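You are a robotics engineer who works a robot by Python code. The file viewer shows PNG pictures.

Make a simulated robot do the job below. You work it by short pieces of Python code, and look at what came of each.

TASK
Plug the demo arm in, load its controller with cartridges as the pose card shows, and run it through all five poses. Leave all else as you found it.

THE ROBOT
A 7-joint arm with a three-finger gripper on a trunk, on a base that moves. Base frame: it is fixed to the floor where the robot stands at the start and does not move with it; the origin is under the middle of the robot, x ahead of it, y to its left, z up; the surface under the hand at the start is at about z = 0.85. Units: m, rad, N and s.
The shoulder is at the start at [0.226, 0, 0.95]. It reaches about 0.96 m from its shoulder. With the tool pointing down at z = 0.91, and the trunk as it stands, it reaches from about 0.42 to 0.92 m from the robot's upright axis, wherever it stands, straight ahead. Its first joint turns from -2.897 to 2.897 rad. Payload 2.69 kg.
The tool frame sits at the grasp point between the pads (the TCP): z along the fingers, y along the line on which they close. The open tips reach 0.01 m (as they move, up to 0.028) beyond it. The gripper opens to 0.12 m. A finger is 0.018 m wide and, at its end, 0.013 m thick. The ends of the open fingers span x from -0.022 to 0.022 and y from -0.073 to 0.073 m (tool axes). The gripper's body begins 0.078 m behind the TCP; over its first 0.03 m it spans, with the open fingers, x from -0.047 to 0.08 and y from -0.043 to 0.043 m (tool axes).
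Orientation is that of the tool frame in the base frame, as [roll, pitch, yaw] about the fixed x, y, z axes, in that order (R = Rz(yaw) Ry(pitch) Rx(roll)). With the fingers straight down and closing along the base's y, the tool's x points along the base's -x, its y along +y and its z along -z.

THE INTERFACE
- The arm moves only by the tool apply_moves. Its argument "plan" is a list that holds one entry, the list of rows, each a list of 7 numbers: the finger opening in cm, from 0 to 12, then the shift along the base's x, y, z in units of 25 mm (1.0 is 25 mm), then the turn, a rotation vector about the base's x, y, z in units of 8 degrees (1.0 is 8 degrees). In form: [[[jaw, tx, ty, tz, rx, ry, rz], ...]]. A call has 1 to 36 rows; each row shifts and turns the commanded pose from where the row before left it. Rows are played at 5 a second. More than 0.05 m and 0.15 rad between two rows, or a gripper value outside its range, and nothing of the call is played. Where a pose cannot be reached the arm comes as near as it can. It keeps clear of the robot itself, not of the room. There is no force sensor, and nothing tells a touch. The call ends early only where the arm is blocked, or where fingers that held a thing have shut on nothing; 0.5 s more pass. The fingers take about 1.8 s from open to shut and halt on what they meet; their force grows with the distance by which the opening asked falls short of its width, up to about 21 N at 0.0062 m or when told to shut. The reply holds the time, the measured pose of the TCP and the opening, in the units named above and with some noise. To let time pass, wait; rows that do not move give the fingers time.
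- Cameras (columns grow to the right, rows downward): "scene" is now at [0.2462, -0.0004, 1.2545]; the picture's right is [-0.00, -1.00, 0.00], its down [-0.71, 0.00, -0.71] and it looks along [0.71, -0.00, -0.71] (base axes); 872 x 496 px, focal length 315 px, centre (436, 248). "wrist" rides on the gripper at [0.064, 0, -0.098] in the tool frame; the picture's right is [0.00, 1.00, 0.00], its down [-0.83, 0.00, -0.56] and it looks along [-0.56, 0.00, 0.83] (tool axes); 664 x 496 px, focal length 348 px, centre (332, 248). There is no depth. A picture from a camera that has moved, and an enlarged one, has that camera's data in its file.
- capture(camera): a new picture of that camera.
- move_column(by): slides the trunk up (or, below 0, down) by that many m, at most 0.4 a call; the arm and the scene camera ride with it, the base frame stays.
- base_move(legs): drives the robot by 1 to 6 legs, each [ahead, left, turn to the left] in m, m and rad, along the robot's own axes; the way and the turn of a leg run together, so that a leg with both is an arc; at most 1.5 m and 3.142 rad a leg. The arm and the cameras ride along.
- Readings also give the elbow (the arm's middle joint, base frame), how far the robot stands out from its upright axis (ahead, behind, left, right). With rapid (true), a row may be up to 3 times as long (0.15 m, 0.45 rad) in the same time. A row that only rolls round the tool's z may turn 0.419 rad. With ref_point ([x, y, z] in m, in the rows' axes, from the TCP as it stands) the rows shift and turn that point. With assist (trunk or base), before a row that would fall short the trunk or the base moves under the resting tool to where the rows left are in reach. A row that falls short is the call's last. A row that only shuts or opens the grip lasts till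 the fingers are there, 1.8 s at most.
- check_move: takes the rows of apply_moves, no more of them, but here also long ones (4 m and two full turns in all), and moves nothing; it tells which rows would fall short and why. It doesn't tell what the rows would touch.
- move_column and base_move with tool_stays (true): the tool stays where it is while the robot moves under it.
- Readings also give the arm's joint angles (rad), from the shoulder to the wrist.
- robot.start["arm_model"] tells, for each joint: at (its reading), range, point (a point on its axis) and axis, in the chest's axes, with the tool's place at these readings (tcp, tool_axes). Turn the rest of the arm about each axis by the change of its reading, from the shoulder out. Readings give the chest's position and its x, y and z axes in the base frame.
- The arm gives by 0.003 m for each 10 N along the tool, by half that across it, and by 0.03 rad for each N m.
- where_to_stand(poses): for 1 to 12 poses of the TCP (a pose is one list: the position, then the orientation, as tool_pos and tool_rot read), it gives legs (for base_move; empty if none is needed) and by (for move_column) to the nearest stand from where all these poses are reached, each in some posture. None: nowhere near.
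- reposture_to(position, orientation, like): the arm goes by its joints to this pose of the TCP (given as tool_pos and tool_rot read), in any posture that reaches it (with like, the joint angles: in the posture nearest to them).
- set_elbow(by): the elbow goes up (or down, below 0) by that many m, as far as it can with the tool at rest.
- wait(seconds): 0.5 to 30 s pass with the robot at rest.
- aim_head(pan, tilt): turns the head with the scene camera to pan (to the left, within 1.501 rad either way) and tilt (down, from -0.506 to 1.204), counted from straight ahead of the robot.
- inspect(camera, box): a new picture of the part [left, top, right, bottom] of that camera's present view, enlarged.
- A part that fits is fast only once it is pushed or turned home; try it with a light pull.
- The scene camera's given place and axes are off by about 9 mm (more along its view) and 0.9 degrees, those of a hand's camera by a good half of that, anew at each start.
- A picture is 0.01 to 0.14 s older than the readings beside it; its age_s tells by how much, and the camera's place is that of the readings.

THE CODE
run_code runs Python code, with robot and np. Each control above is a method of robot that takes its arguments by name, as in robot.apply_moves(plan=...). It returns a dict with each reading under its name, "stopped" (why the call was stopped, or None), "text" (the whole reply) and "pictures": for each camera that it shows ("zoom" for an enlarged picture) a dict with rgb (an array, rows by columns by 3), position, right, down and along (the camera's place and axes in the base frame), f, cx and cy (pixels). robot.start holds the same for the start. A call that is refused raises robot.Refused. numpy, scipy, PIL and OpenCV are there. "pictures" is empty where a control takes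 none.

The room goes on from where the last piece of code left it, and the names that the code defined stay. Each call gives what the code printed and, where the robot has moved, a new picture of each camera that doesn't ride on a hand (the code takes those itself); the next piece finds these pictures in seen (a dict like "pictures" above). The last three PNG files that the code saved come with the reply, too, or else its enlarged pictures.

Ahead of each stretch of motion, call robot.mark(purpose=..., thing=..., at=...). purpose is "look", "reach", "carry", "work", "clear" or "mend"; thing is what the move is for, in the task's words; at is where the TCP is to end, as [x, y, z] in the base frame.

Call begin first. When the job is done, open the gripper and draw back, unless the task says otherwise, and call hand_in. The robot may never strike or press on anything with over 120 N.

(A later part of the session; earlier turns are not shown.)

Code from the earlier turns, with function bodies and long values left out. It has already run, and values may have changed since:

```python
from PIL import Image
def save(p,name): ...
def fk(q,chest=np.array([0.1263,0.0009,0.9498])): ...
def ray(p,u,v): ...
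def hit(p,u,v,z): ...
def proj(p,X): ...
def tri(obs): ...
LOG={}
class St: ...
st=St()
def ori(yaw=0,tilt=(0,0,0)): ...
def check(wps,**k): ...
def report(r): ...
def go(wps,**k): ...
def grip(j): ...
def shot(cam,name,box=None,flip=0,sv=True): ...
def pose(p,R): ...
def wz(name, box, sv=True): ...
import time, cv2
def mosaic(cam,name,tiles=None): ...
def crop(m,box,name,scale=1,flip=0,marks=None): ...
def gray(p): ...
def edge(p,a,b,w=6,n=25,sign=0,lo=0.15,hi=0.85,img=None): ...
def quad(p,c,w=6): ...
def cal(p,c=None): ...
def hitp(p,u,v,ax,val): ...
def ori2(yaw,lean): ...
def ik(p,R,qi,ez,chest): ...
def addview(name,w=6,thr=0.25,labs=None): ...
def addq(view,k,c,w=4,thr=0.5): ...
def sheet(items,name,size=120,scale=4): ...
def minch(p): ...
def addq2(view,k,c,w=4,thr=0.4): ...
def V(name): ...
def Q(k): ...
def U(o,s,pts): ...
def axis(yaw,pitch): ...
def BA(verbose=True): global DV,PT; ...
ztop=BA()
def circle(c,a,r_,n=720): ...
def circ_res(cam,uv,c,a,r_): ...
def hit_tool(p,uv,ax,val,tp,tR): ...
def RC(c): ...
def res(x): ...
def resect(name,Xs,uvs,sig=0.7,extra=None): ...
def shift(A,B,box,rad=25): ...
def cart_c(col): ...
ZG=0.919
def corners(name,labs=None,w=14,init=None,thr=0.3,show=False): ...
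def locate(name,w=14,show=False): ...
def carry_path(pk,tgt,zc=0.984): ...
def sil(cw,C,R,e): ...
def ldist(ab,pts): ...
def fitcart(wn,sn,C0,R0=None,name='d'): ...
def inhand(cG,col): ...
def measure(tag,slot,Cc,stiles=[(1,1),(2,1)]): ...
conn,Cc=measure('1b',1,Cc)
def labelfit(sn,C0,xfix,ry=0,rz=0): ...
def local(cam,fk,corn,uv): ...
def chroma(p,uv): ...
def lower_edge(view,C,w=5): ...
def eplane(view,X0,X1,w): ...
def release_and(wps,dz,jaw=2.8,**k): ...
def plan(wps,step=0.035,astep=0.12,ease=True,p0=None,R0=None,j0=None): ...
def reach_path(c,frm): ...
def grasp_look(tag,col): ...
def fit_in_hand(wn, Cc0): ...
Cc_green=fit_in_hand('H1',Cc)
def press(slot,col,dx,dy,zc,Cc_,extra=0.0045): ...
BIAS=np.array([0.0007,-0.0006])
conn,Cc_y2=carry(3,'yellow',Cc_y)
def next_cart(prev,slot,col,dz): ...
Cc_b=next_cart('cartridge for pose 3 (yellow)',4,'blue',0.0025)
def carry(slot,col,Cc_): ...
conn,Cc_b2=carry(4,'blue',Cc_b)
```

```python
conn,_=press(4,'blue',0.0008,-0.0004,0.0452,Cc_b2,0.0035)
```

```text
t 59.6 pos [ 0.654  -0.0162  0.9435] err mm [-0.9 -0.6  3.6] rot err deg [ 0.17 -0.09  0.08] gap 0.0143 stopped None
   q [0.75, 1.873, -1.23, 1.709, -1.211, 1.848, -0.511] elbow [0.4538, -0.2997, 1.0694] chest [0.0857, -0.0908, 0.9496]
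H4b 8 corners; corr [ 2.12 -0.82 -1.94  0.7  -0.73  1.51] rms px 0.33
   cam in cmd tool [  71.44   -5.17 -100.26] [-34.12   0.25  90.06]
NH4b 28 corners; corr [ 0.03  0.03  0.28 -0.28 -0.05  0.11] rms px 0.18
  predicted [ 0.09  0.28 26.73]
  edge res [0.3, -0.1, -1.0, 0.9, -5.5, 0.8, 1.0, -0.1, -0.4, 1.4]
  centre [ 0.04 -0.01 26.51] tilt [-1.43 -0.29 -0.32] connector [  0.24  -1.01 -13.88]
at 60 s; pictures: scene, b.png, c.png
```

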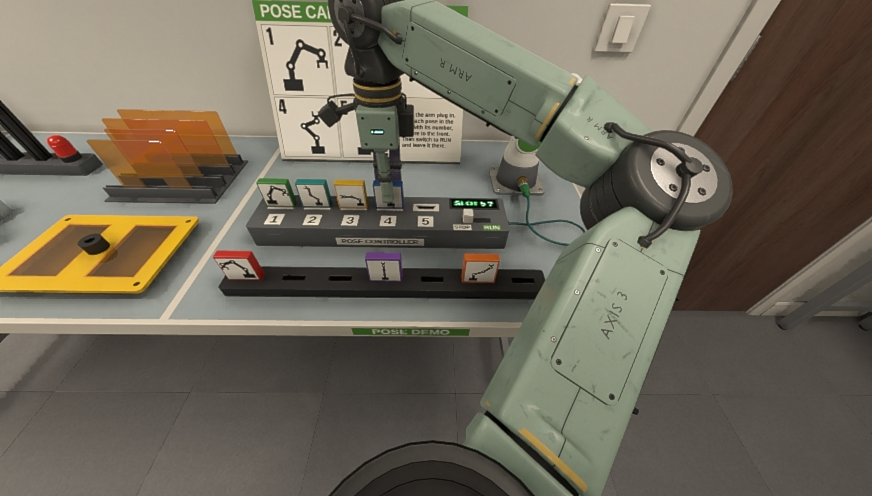

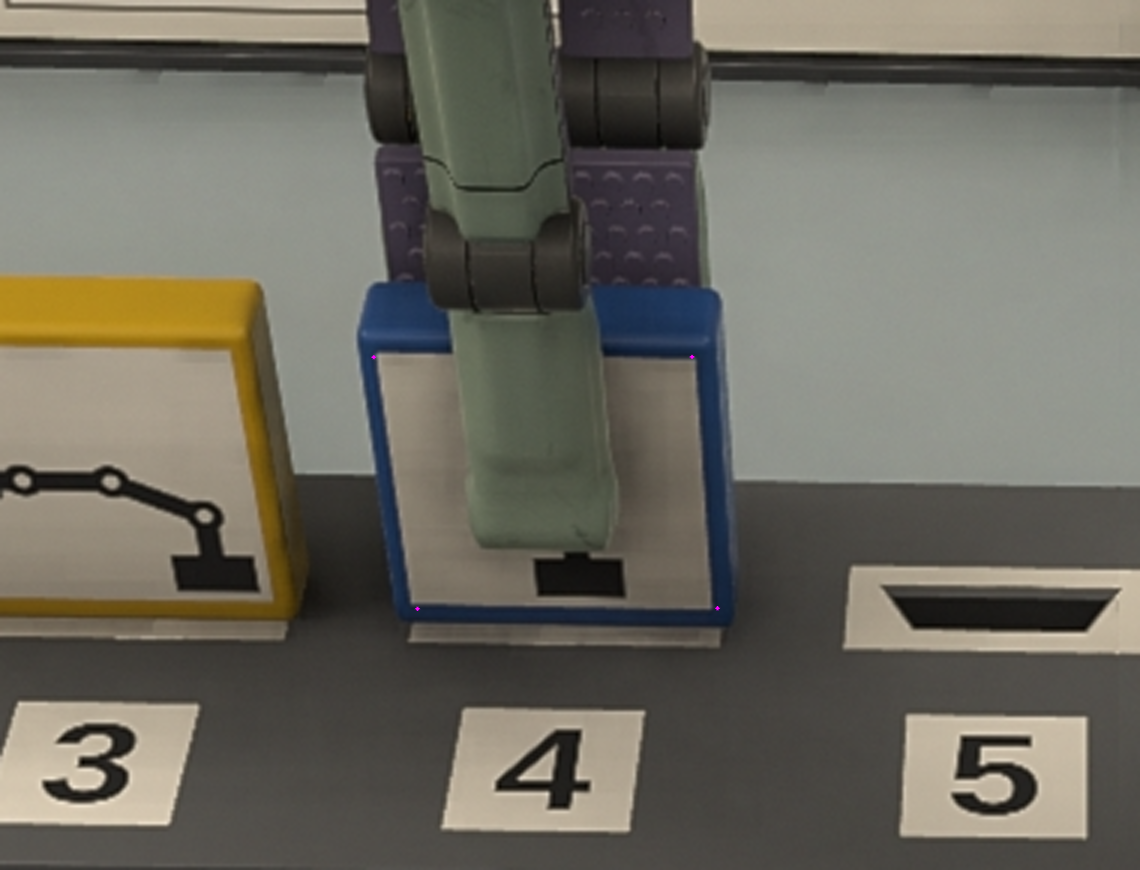

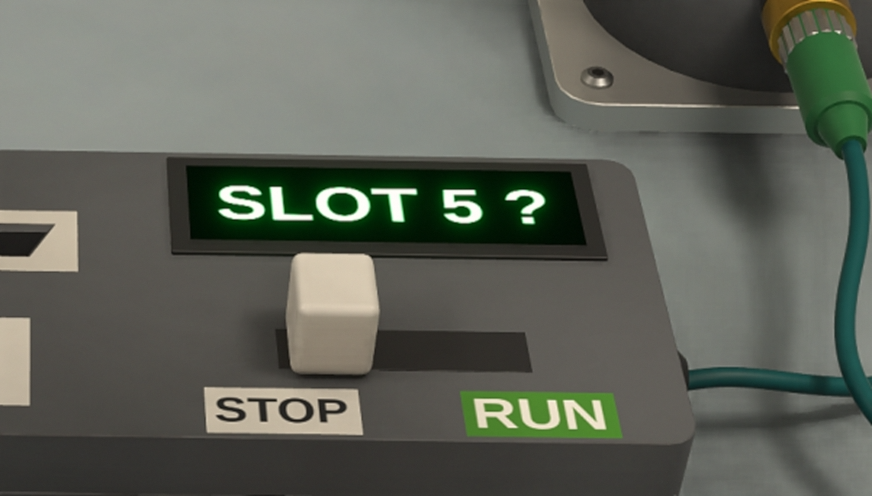

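```python
Cc_o=next_cart('cartridge for pose 4 (blue)',5,'orange',0.0035)
print('knob top',tri([(V('M2'),428*2,595*2),(V('M12'),1080*2,600*2),(V('M1'),137*2,509*2)]))
```

```text
14 every row is in reach
t 60.4 pos [ 0.654  -0.0179  0.944 ] err mm [-0.9 -2.3  0.6] rot err deg [ 0.17 -0.09  0.08] gap 0.0287 stopped None
   q [0.754, 1.873, -1.229, 1.71, -1.21, 1.848, -0.513] elbow [0.4576, -0.3012, 1.0684] chest [0.0861, -0.0909, 0.9493]
t 63.5 pos [ 0.5093 -0.1621  0.9199] err mm [-1.1 -0.2  0.9] rot err deg [ 0.23 -0.03 -0.03] gap 0.0261 stopped None
   q [1.389, 1.829, -1.072, 2.201, -1.056, 1.792, -0.637] elbow [0.2794, -0.4226, 1.0566] chest [0.0857, -0.0909, 0.9495]
t 64.3 pos [ 0.5093 -0.1622  0.9199] err mm [-1.1 -0.3  0.9] rot err deg [ 0.23 -0.15 -0.03] gap 0.0139 stopped None
   q [1.389, 1.829, -1.072, 2.201, -1.056, 1.792, -0.635] elbow [0.277, -0.4243, 1.0553] chest [0.0857, -0.0909, 0.9495]
G5 res [0.1, 0.2, -0.6, 0.8, -0.3, 0.1]
offset vs green [ 0.0163 -2.1155 -0.4706]
knob top (array([ 0.6208, -0.1525,  0.9103]), [0.0001, 0.0007, 0.0006])
at 64 s; pictures: scene, a.png, c.png
```

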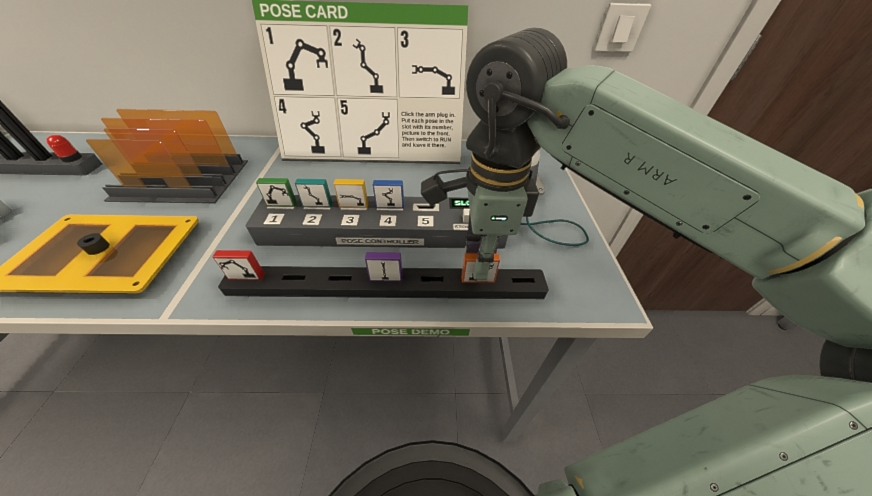

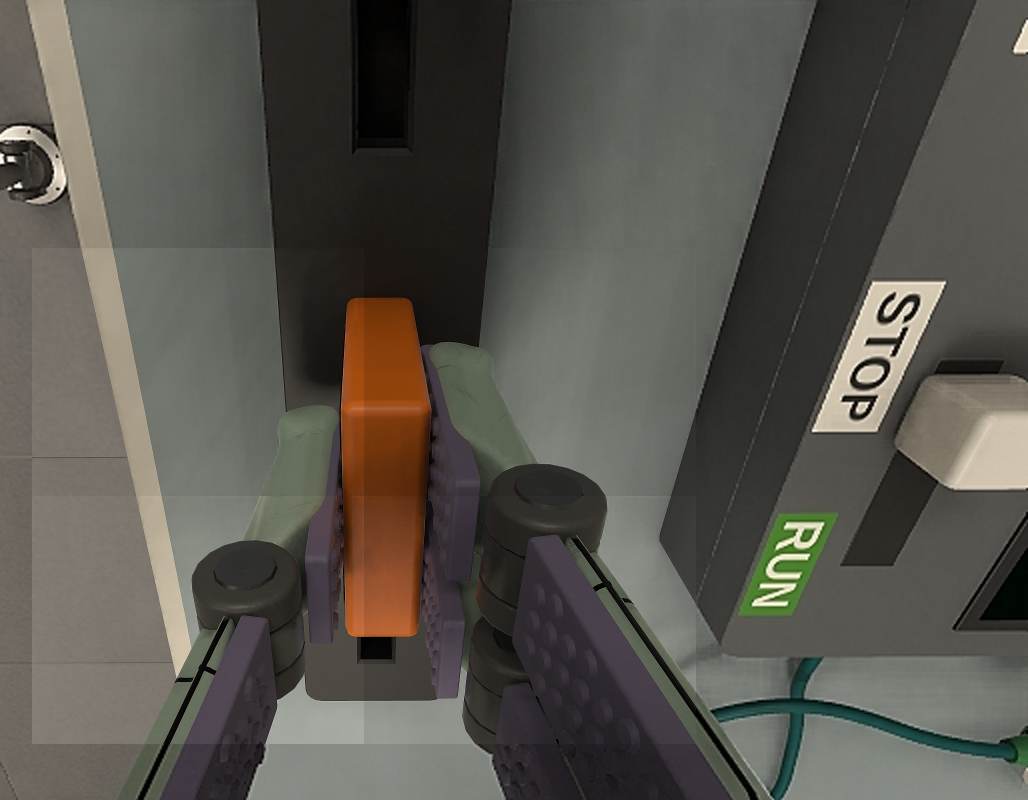

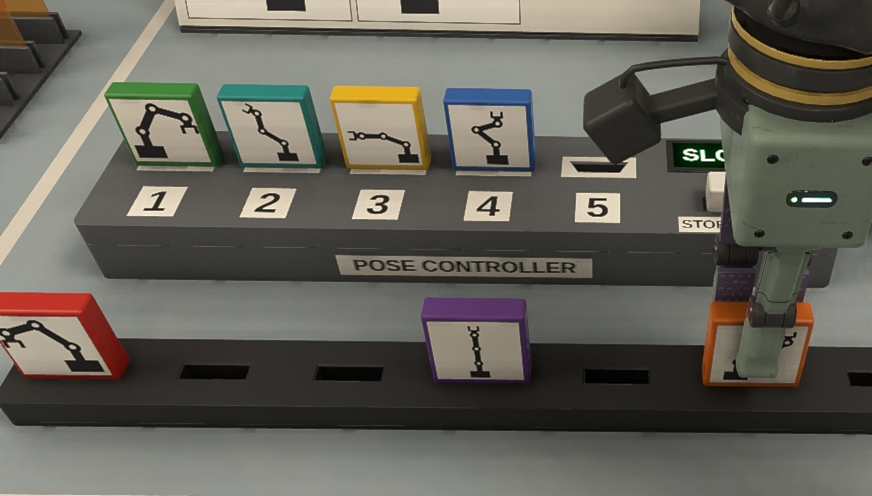

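```python
BIAS=np.array([0.0011,-0.0006])
conn,Cc_o2=carry(5,'orange',Cc_o);crop(LOG['H5a'],(660,0,2000,1984),'a',0.5)
```

```text
15 every row is in reach
t 67.0 pos [ 0.6538 -0.0797  0.9609] err mm [-0.7 -0.9 -0.2] rot err deg [ 0.23 -0.15 -0.03] gap 0.0139 stopped None
   q [0.918, 1.976, -1.262, 1.698, -1.115, 1.796, -0.675] elbow [0.4098, -0.3307, 1.0999] chest [0.0857, -0.0909, 0.9495]
H5a 10 corners; corr [ 2.5  -0.24 -1.78  1.54  0.07  1.59] rms px 0.44
   cam in cmd tool [ 71.9   -5.16 -97.52] [-33.92   0.18  90.04]
NH5a 26 corners; corr [-0.04 -0.09  0.16 -0.18 -0.12 -0.17] rms px 0.17
  predicted [-0.37  1.48 45.58]
  edge res [-0.3, 0.3, -0.7, 0.8, -0.0, 0.2, 0.2, 0.6, -0.2, -0.0]
  centre [-0.32  1.43 45.55] tilt [ 0.06 -0.15 -0.  ] connector [-0.22  1.47  5.15]
at 67 s; pictures: scene, b.png, a.png
```

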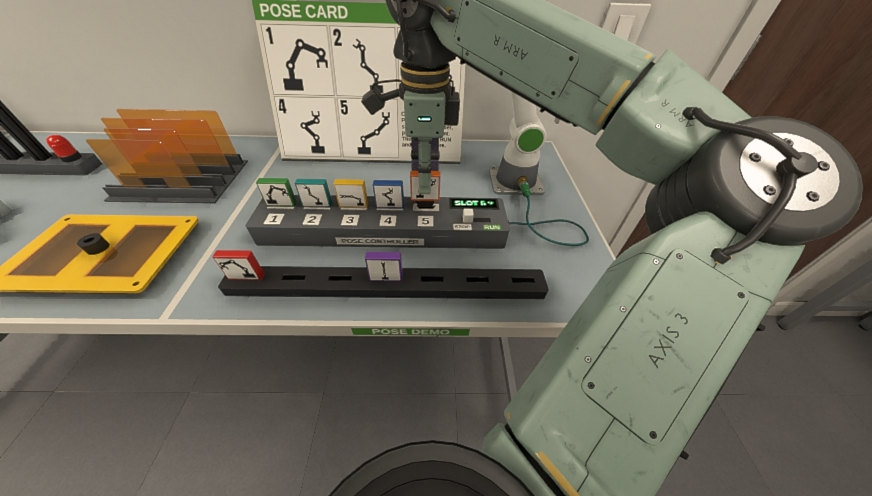

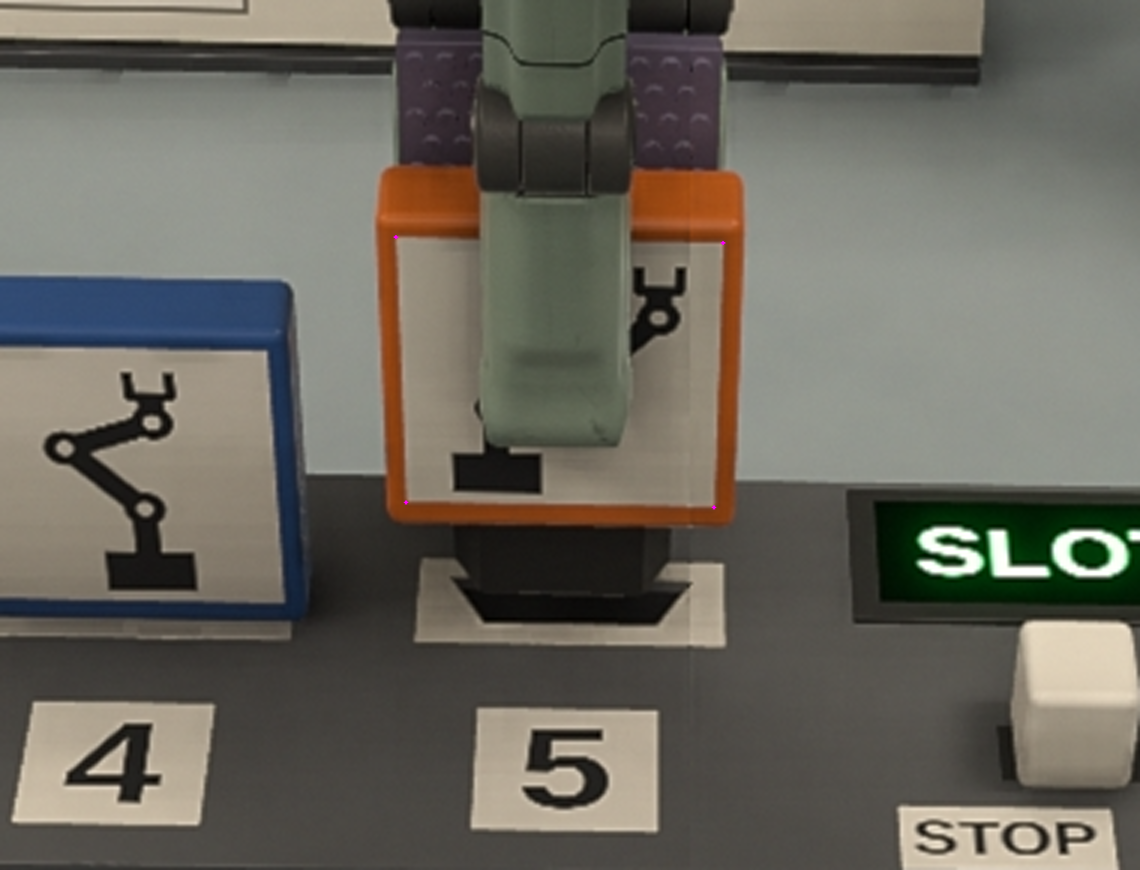

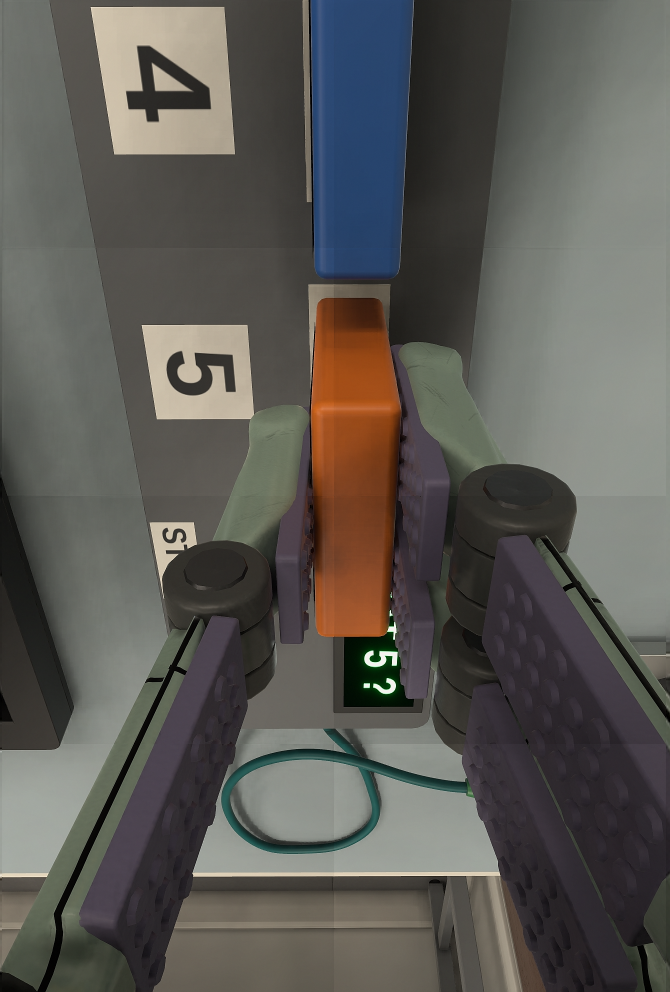

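```python
conn,_=press(5,'orange',0.0003,-0.0014,0.04555,Cc_o2,0.003)
m2=V('M2');n3=V('N3')
print('track',hit(m2,467*2,565*2,ztop),hit(n3,850+1112,882,ztop),hit(n3,850+997,880,ztop))
print('knob',[hit(m2,u*2,v*2,0.9095) for u,v in ((405,580),(451,580),(410,609),(453,609))])
```

```text
t 68.2 pos [ 0.6533 -0.0798  0.9422] err mm [-1.5  0.4  3. ] rot err deg [ 0.46 -0.15  0.08] gap 0.0139 stopped None
   q [0.93, 1.95, -1.283, 1.733, -1.141, 1.766, -0.668] elbow [0.4079, -0.3355, 1.0919] chest [0.0853, -0.0908, 0.9498]
H5b 7 corners; corr [ 1.4  -1.79 -1.22  1.59 -0.8   1.44] rms px 0.37
   cam in cmd tool [  71.58   -5.66 -100.34] [-33.91   0.34  90.02]
NH5b 24 corners; corr [ 0.    0.04  0.5  -0.25  0.05  0.14] rms px 0.17
  predicted [-0.17 -0.26 26.52]
  edge res [0.1, 0.1, -0.7, 1.2, -1.9, 1.2, 0.5, -0.1, -0.4, 0.6]
  centre [-0.18 -0.41 26.54] tilt [-0.96 -0.28 -0.1 ] connector [  0.01  -1.09 -13.86]
track [ 0.6206 -0.1418  0.8933] [ 0.6205 -0.1916  0.8933] [ 0.6208 -0.1421  0.8933]
knob [array([ 0.6141, -0.16  ,  0.9095]), array([ 0.6142, -0.143 ,  0.9095]), array([ 0.6287, -0.1612,  0.9095]), array([ 0.6288, -0.1448,  0.9095])]
at 68 s; pictures: scene, b.png, c.png
```

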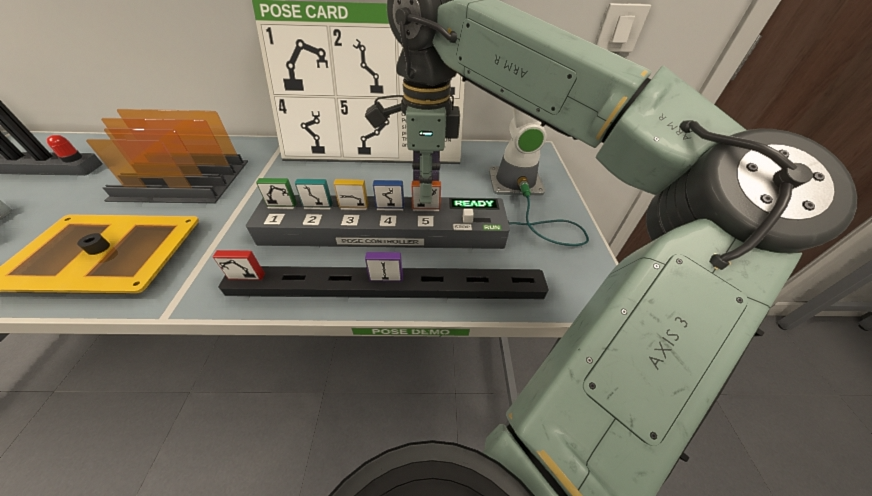

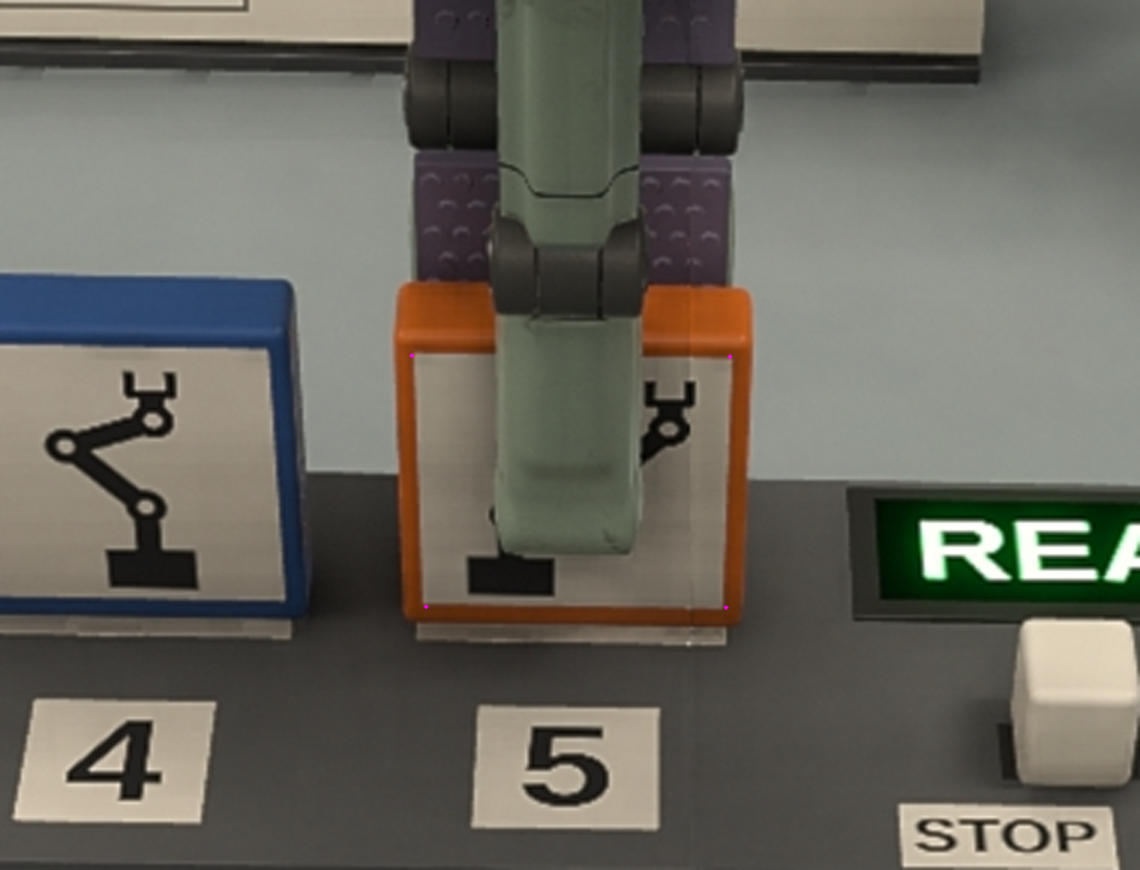

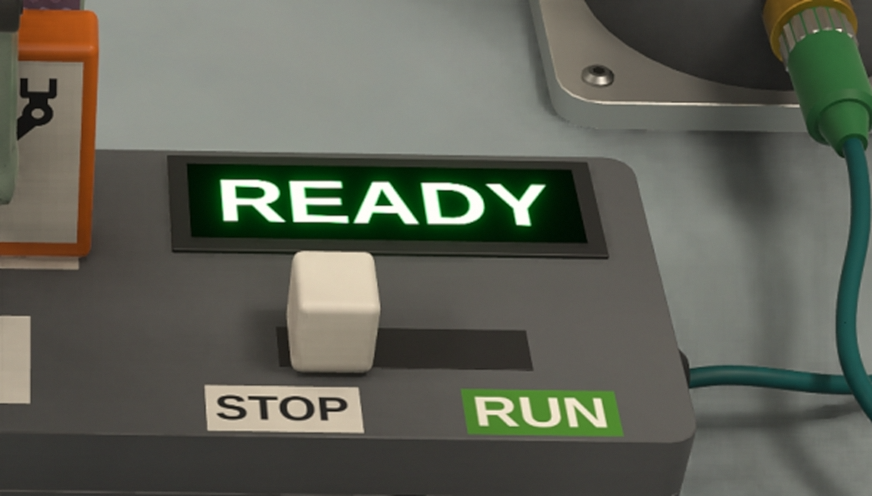

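```python
p=st.p.copy();kb=np.array([0.6216,-0.1520,0.926])
w=[((p[0],p[1],0.977),None,None),((0.640,-0.112,0.986),None,3.0),((kb[0],kb[1],0.955),None,3.0),(kb,None,2.7)];sp=[0.017,0.022,0.022,0.012]
assert 'every' in check(w+[(kb+[0,-0.032,0],None,None)],step=sp+[0.01],j0=2.8)
robot.mark(purpose='clear',thing='cartridge for pose 5 (orange)',at=[p[0],p[1],0.977])
r=robot.apply_moves(plan=[[[2.8,0,0,0.003/0.025,0,0,0]]]);st.p=st.p+[0,0,0.003];st.j=2.8;report(r)
assert r['finger_gap']>0.02
robot.mark(purpose='reach',thing="controller's STOP/RUN switch",at=kb.tolist())
go(w,step=sp)
shot('wrist','a');shot('scene','c',[380,150,540,250]);
```

```text
13 every row is in reach
t 69.0 pos [ 0.6539 -0.0816  0.9426] err mm [-0.9 -1.4  0.4] rot err deg [ 0.46 -0.15  0.08] gap 0.0284 stopped None
   q [0.932, 1.948, -1.283, 1.737, -1.141, 1.766, -0.67] elbow [0.4087, -0.3345, 1.0917] chest [0.0857, -0.0909, 0.9494]
t 71.4 pos [ 0.6203 -0.1524  0.9249] err mm [-1.3 -0.4 -1.1] rot err deg [-0.06  0.21  0.14] gap 0.0284 stopped None
   q [1.14, 1.897, -1.244, 1.859, -1.157, 1.775, -0.757] elbow [0.3552, -0.3856, 1.0756] chest [0.0863, -0.0916, 0.9492]
at 71 s; pictures: scene, a.png, c.png
```

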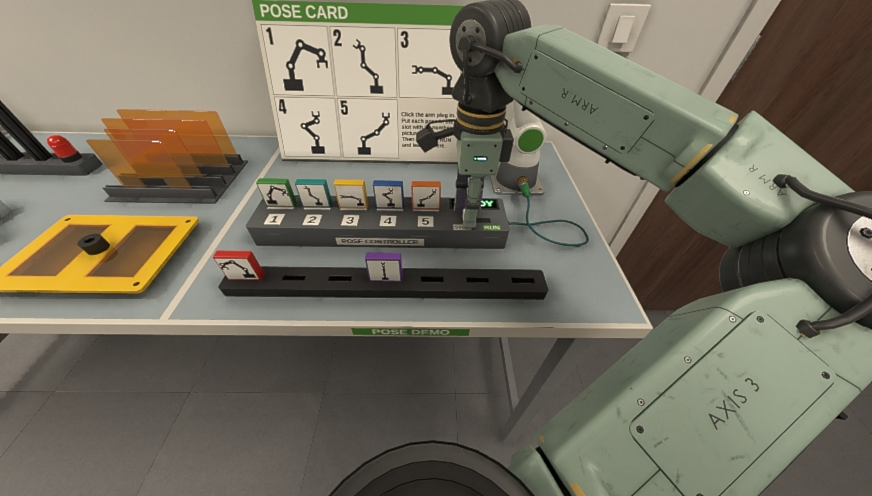

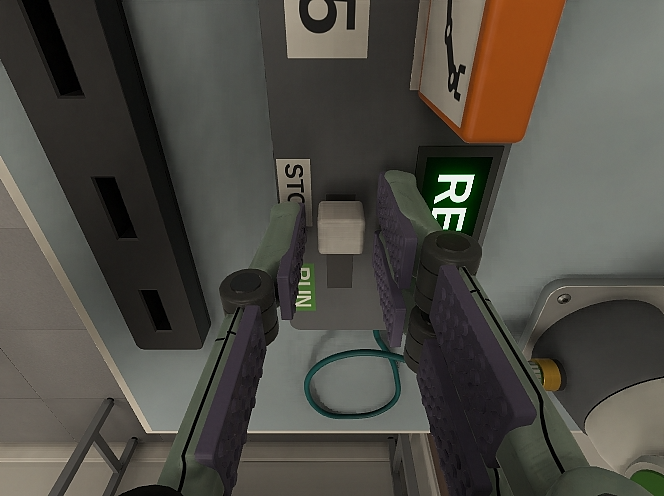

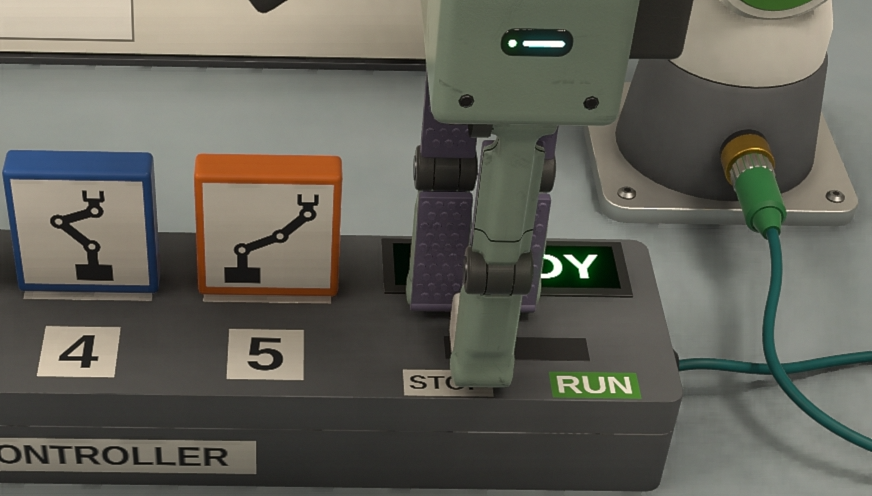

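```python
r=grip(1.1)
assert r['finger_gap']>0.0125
tgt=st.p+[0,-0.031,0]
robot.mark(purpose='work',thing="controller's STOP/RUN switch",at=tgt.tolist())
go([(tgt,None,None)],step=0.007)
shot('wrist','a');shot('scene','c',[380,150,540,250]);
```

```text
t 72.6 pos [ 0.6204 -0.1523  0.9248] err mm [-1.2 -0.3 -1.2] rot err deg [-0.06  0.21  0.14] gap 0.018 stopped None
   q [1.141, 1.897, -1.244, 1.859, -1.157, 1.775, -0.757] elbow [0.3552, -0.3856, 1.0756] chest [0.0865, -0.0916, 0.9492]
t 74.0 pos [ 0.6205 -0.1825  0.9254] err mm [-1.1  0.5 -0.6] rot err deg [0.   0.09 0.14] gap 0.018 stopped None
   q [1.192, 1.88, -1.239, 1.841, -1.176, 1.791, -0.827] elbow [0.3413, -0.3949, 1.0692] chest [0.0863, -0.0913, 0.9492]
at 74 s; pictures: scene, a.png, c.png
```

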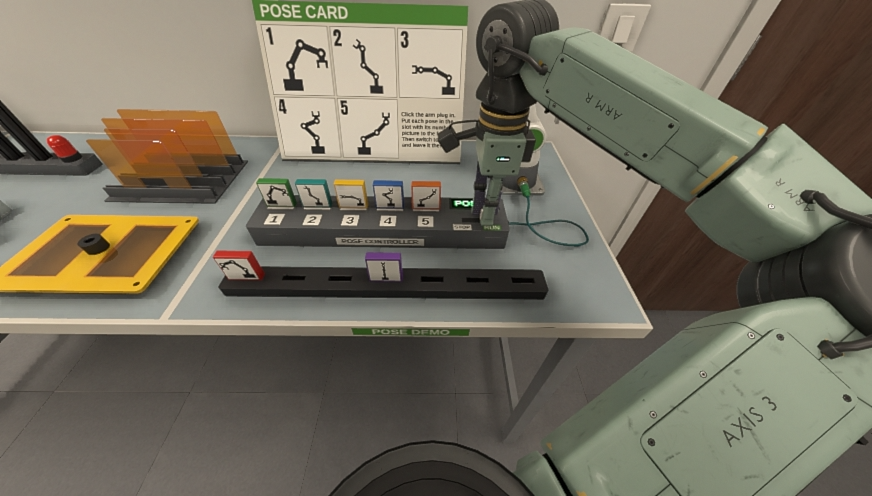

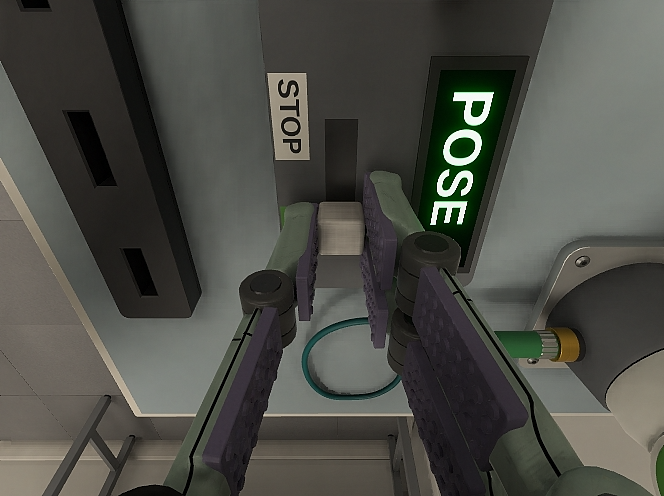

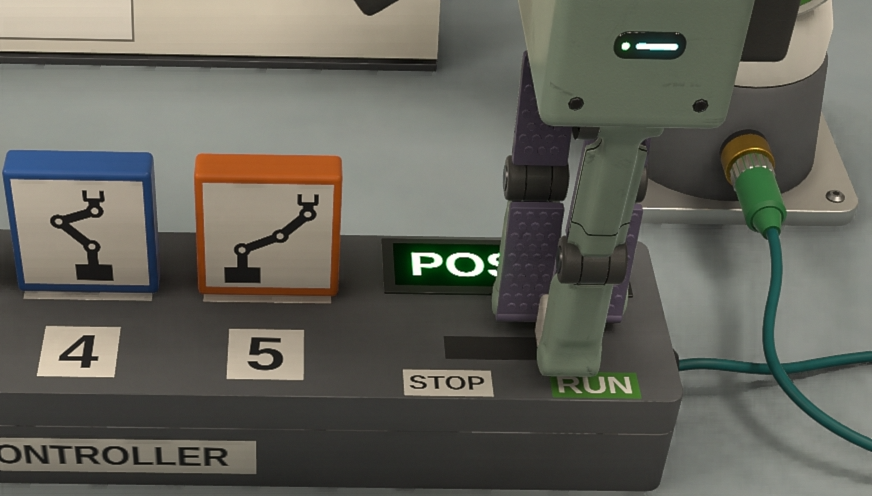

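```python
p=st.p.copy();end=np.array([0.52,-0.335,1.02])
w=[((p[0],p[1],0.955),None,3.4),((0.58,-0.235,1.0),None,6),(end,None,8)];sp=[0.016,0.028,0.034]
assert 'every' in check(w,step=sp,j0=3.0)
robot.mark(purpose='clear',thing="controller's STOP/RUN switch",at=end.tolist())
r=grip(3.0);assert r['finger_gap']>0.024
shot('wrist','a')
go(w,step=sp)
shot('scene','c',[230,0,680,256]);
```

```text
10 every row is in reach
t 74.8 pos [ 0.6204 -0.1862  0.9251] err mm [-1.2 -3.2 -0.9] rot err deg [0.   0.21 0.14] gap 0.0304 stopped None
   q [1.196, 1.878, -1.237, 1.84, -1.176, 1.792, -0.831] elbow [0.3386, -0.3966, 1.0668] chest [0.0863, -0.0917, 0.9492]
t 78.0 pos [ 0.5188 -0.3372  1.0218] err mm [-1.2 -2.2  1.8] rot err deg [-0.11 -0.21  0.14] gap 0.0805 stopped None
   q [1.607, 1.946, -1.038, 1.754, -1.065, 1.977, -1.218] elbow [0.2027, -0.4192, 1.0993] chest [0.0869, -0.0914, 0.9495]
at 79 s; pictures: scene, a.png, c.png
```

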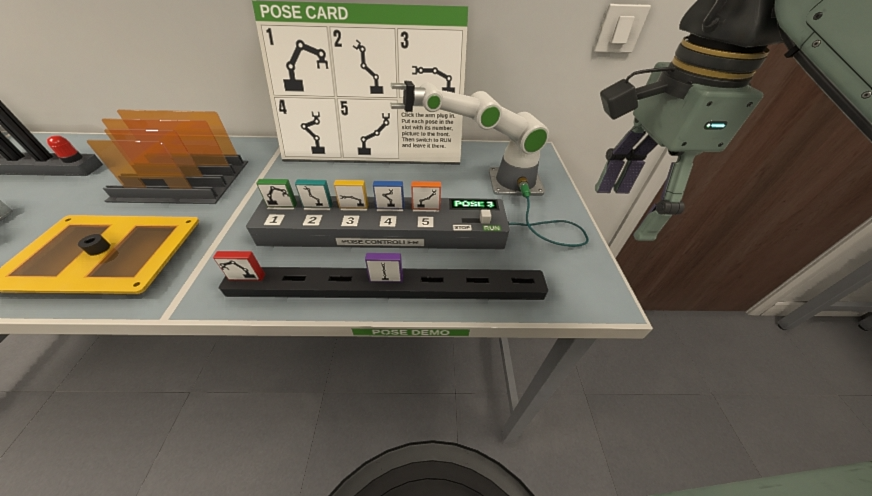

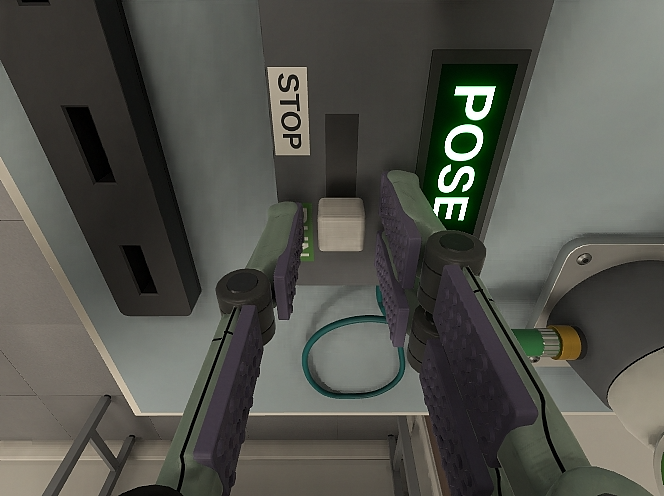

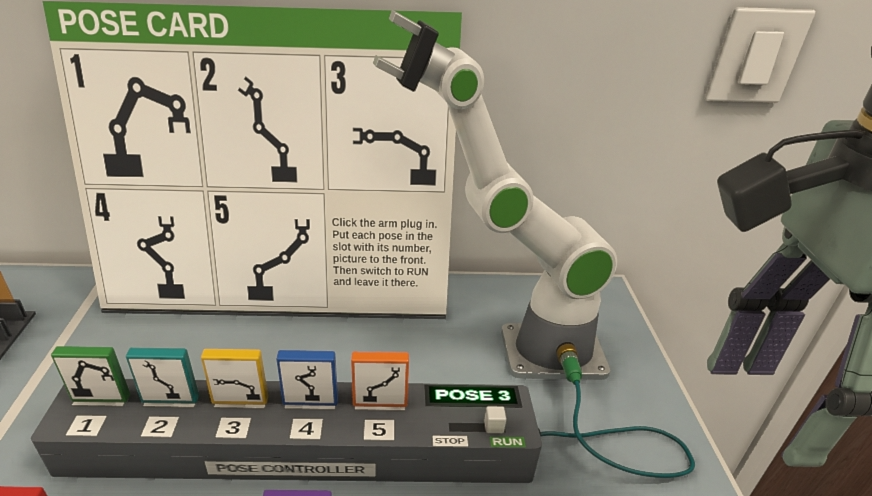

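```python
ims=[]
for i in range(6):
    r=robot.wait(seconds=1.0);p=shot('scene','t',[230,0,680,256],sv=False);ims.append(cv2.resize(p['rgb'],None,fx=0.7,fy=0.7,interpolation=cv2.INTER_AREA));print(r['clock'])
Image.fromarray(np.vstack([np.hstack(ims[i:i+2]) for i in (0,2,4)])).save('a.png')
shot('scene','c',[200,150,600,320]);
```

```text
80.0
81.8
83.6
84.6
86.5
87.5
at 88 s; pictures: scene, a.png, c.png
```

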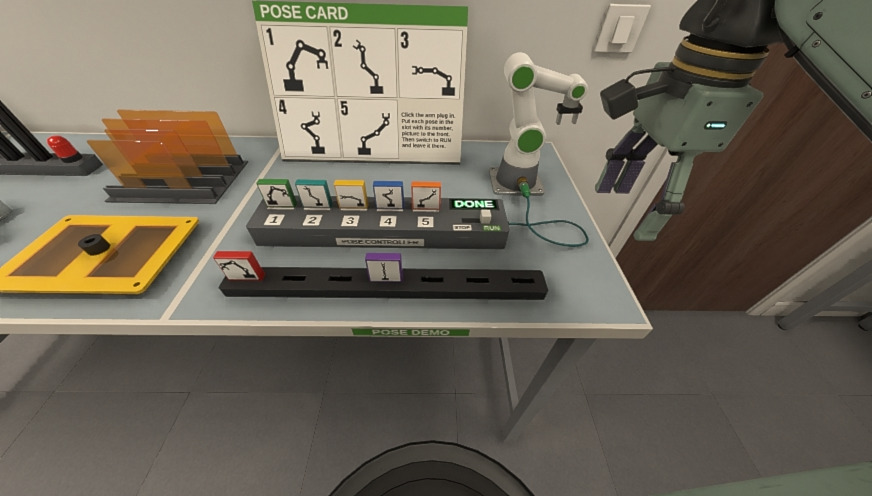

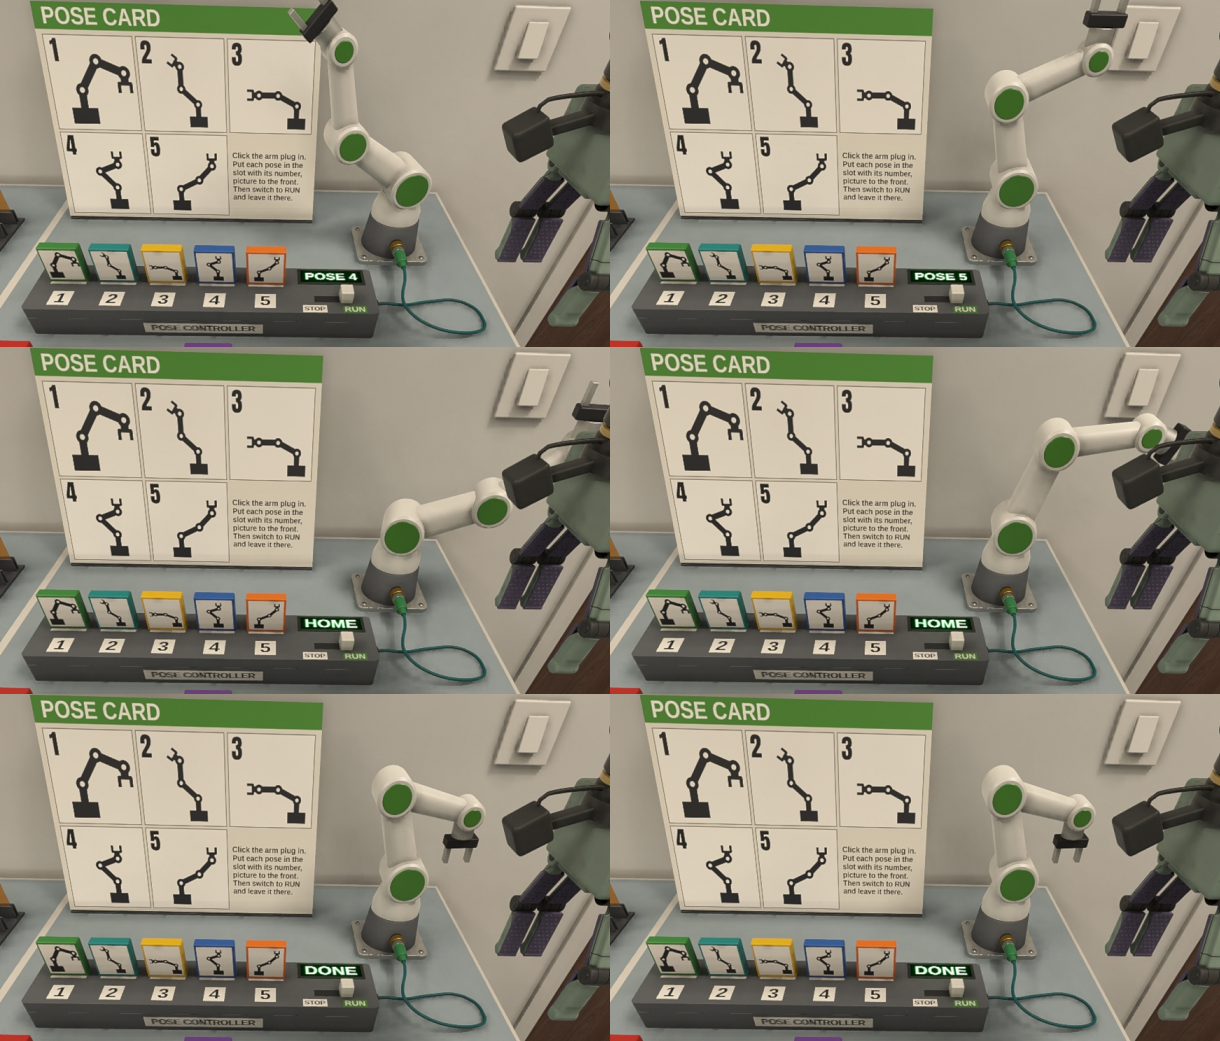

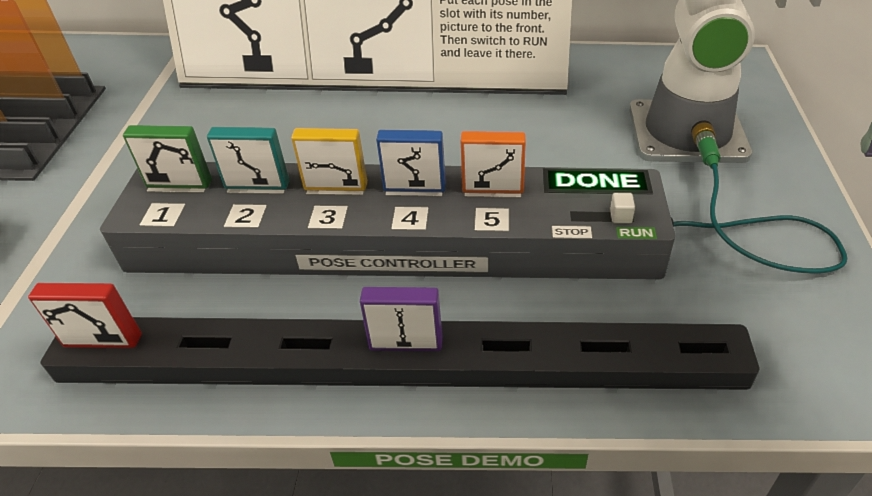

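Request:
hand_in()

```text
Handed in.
```

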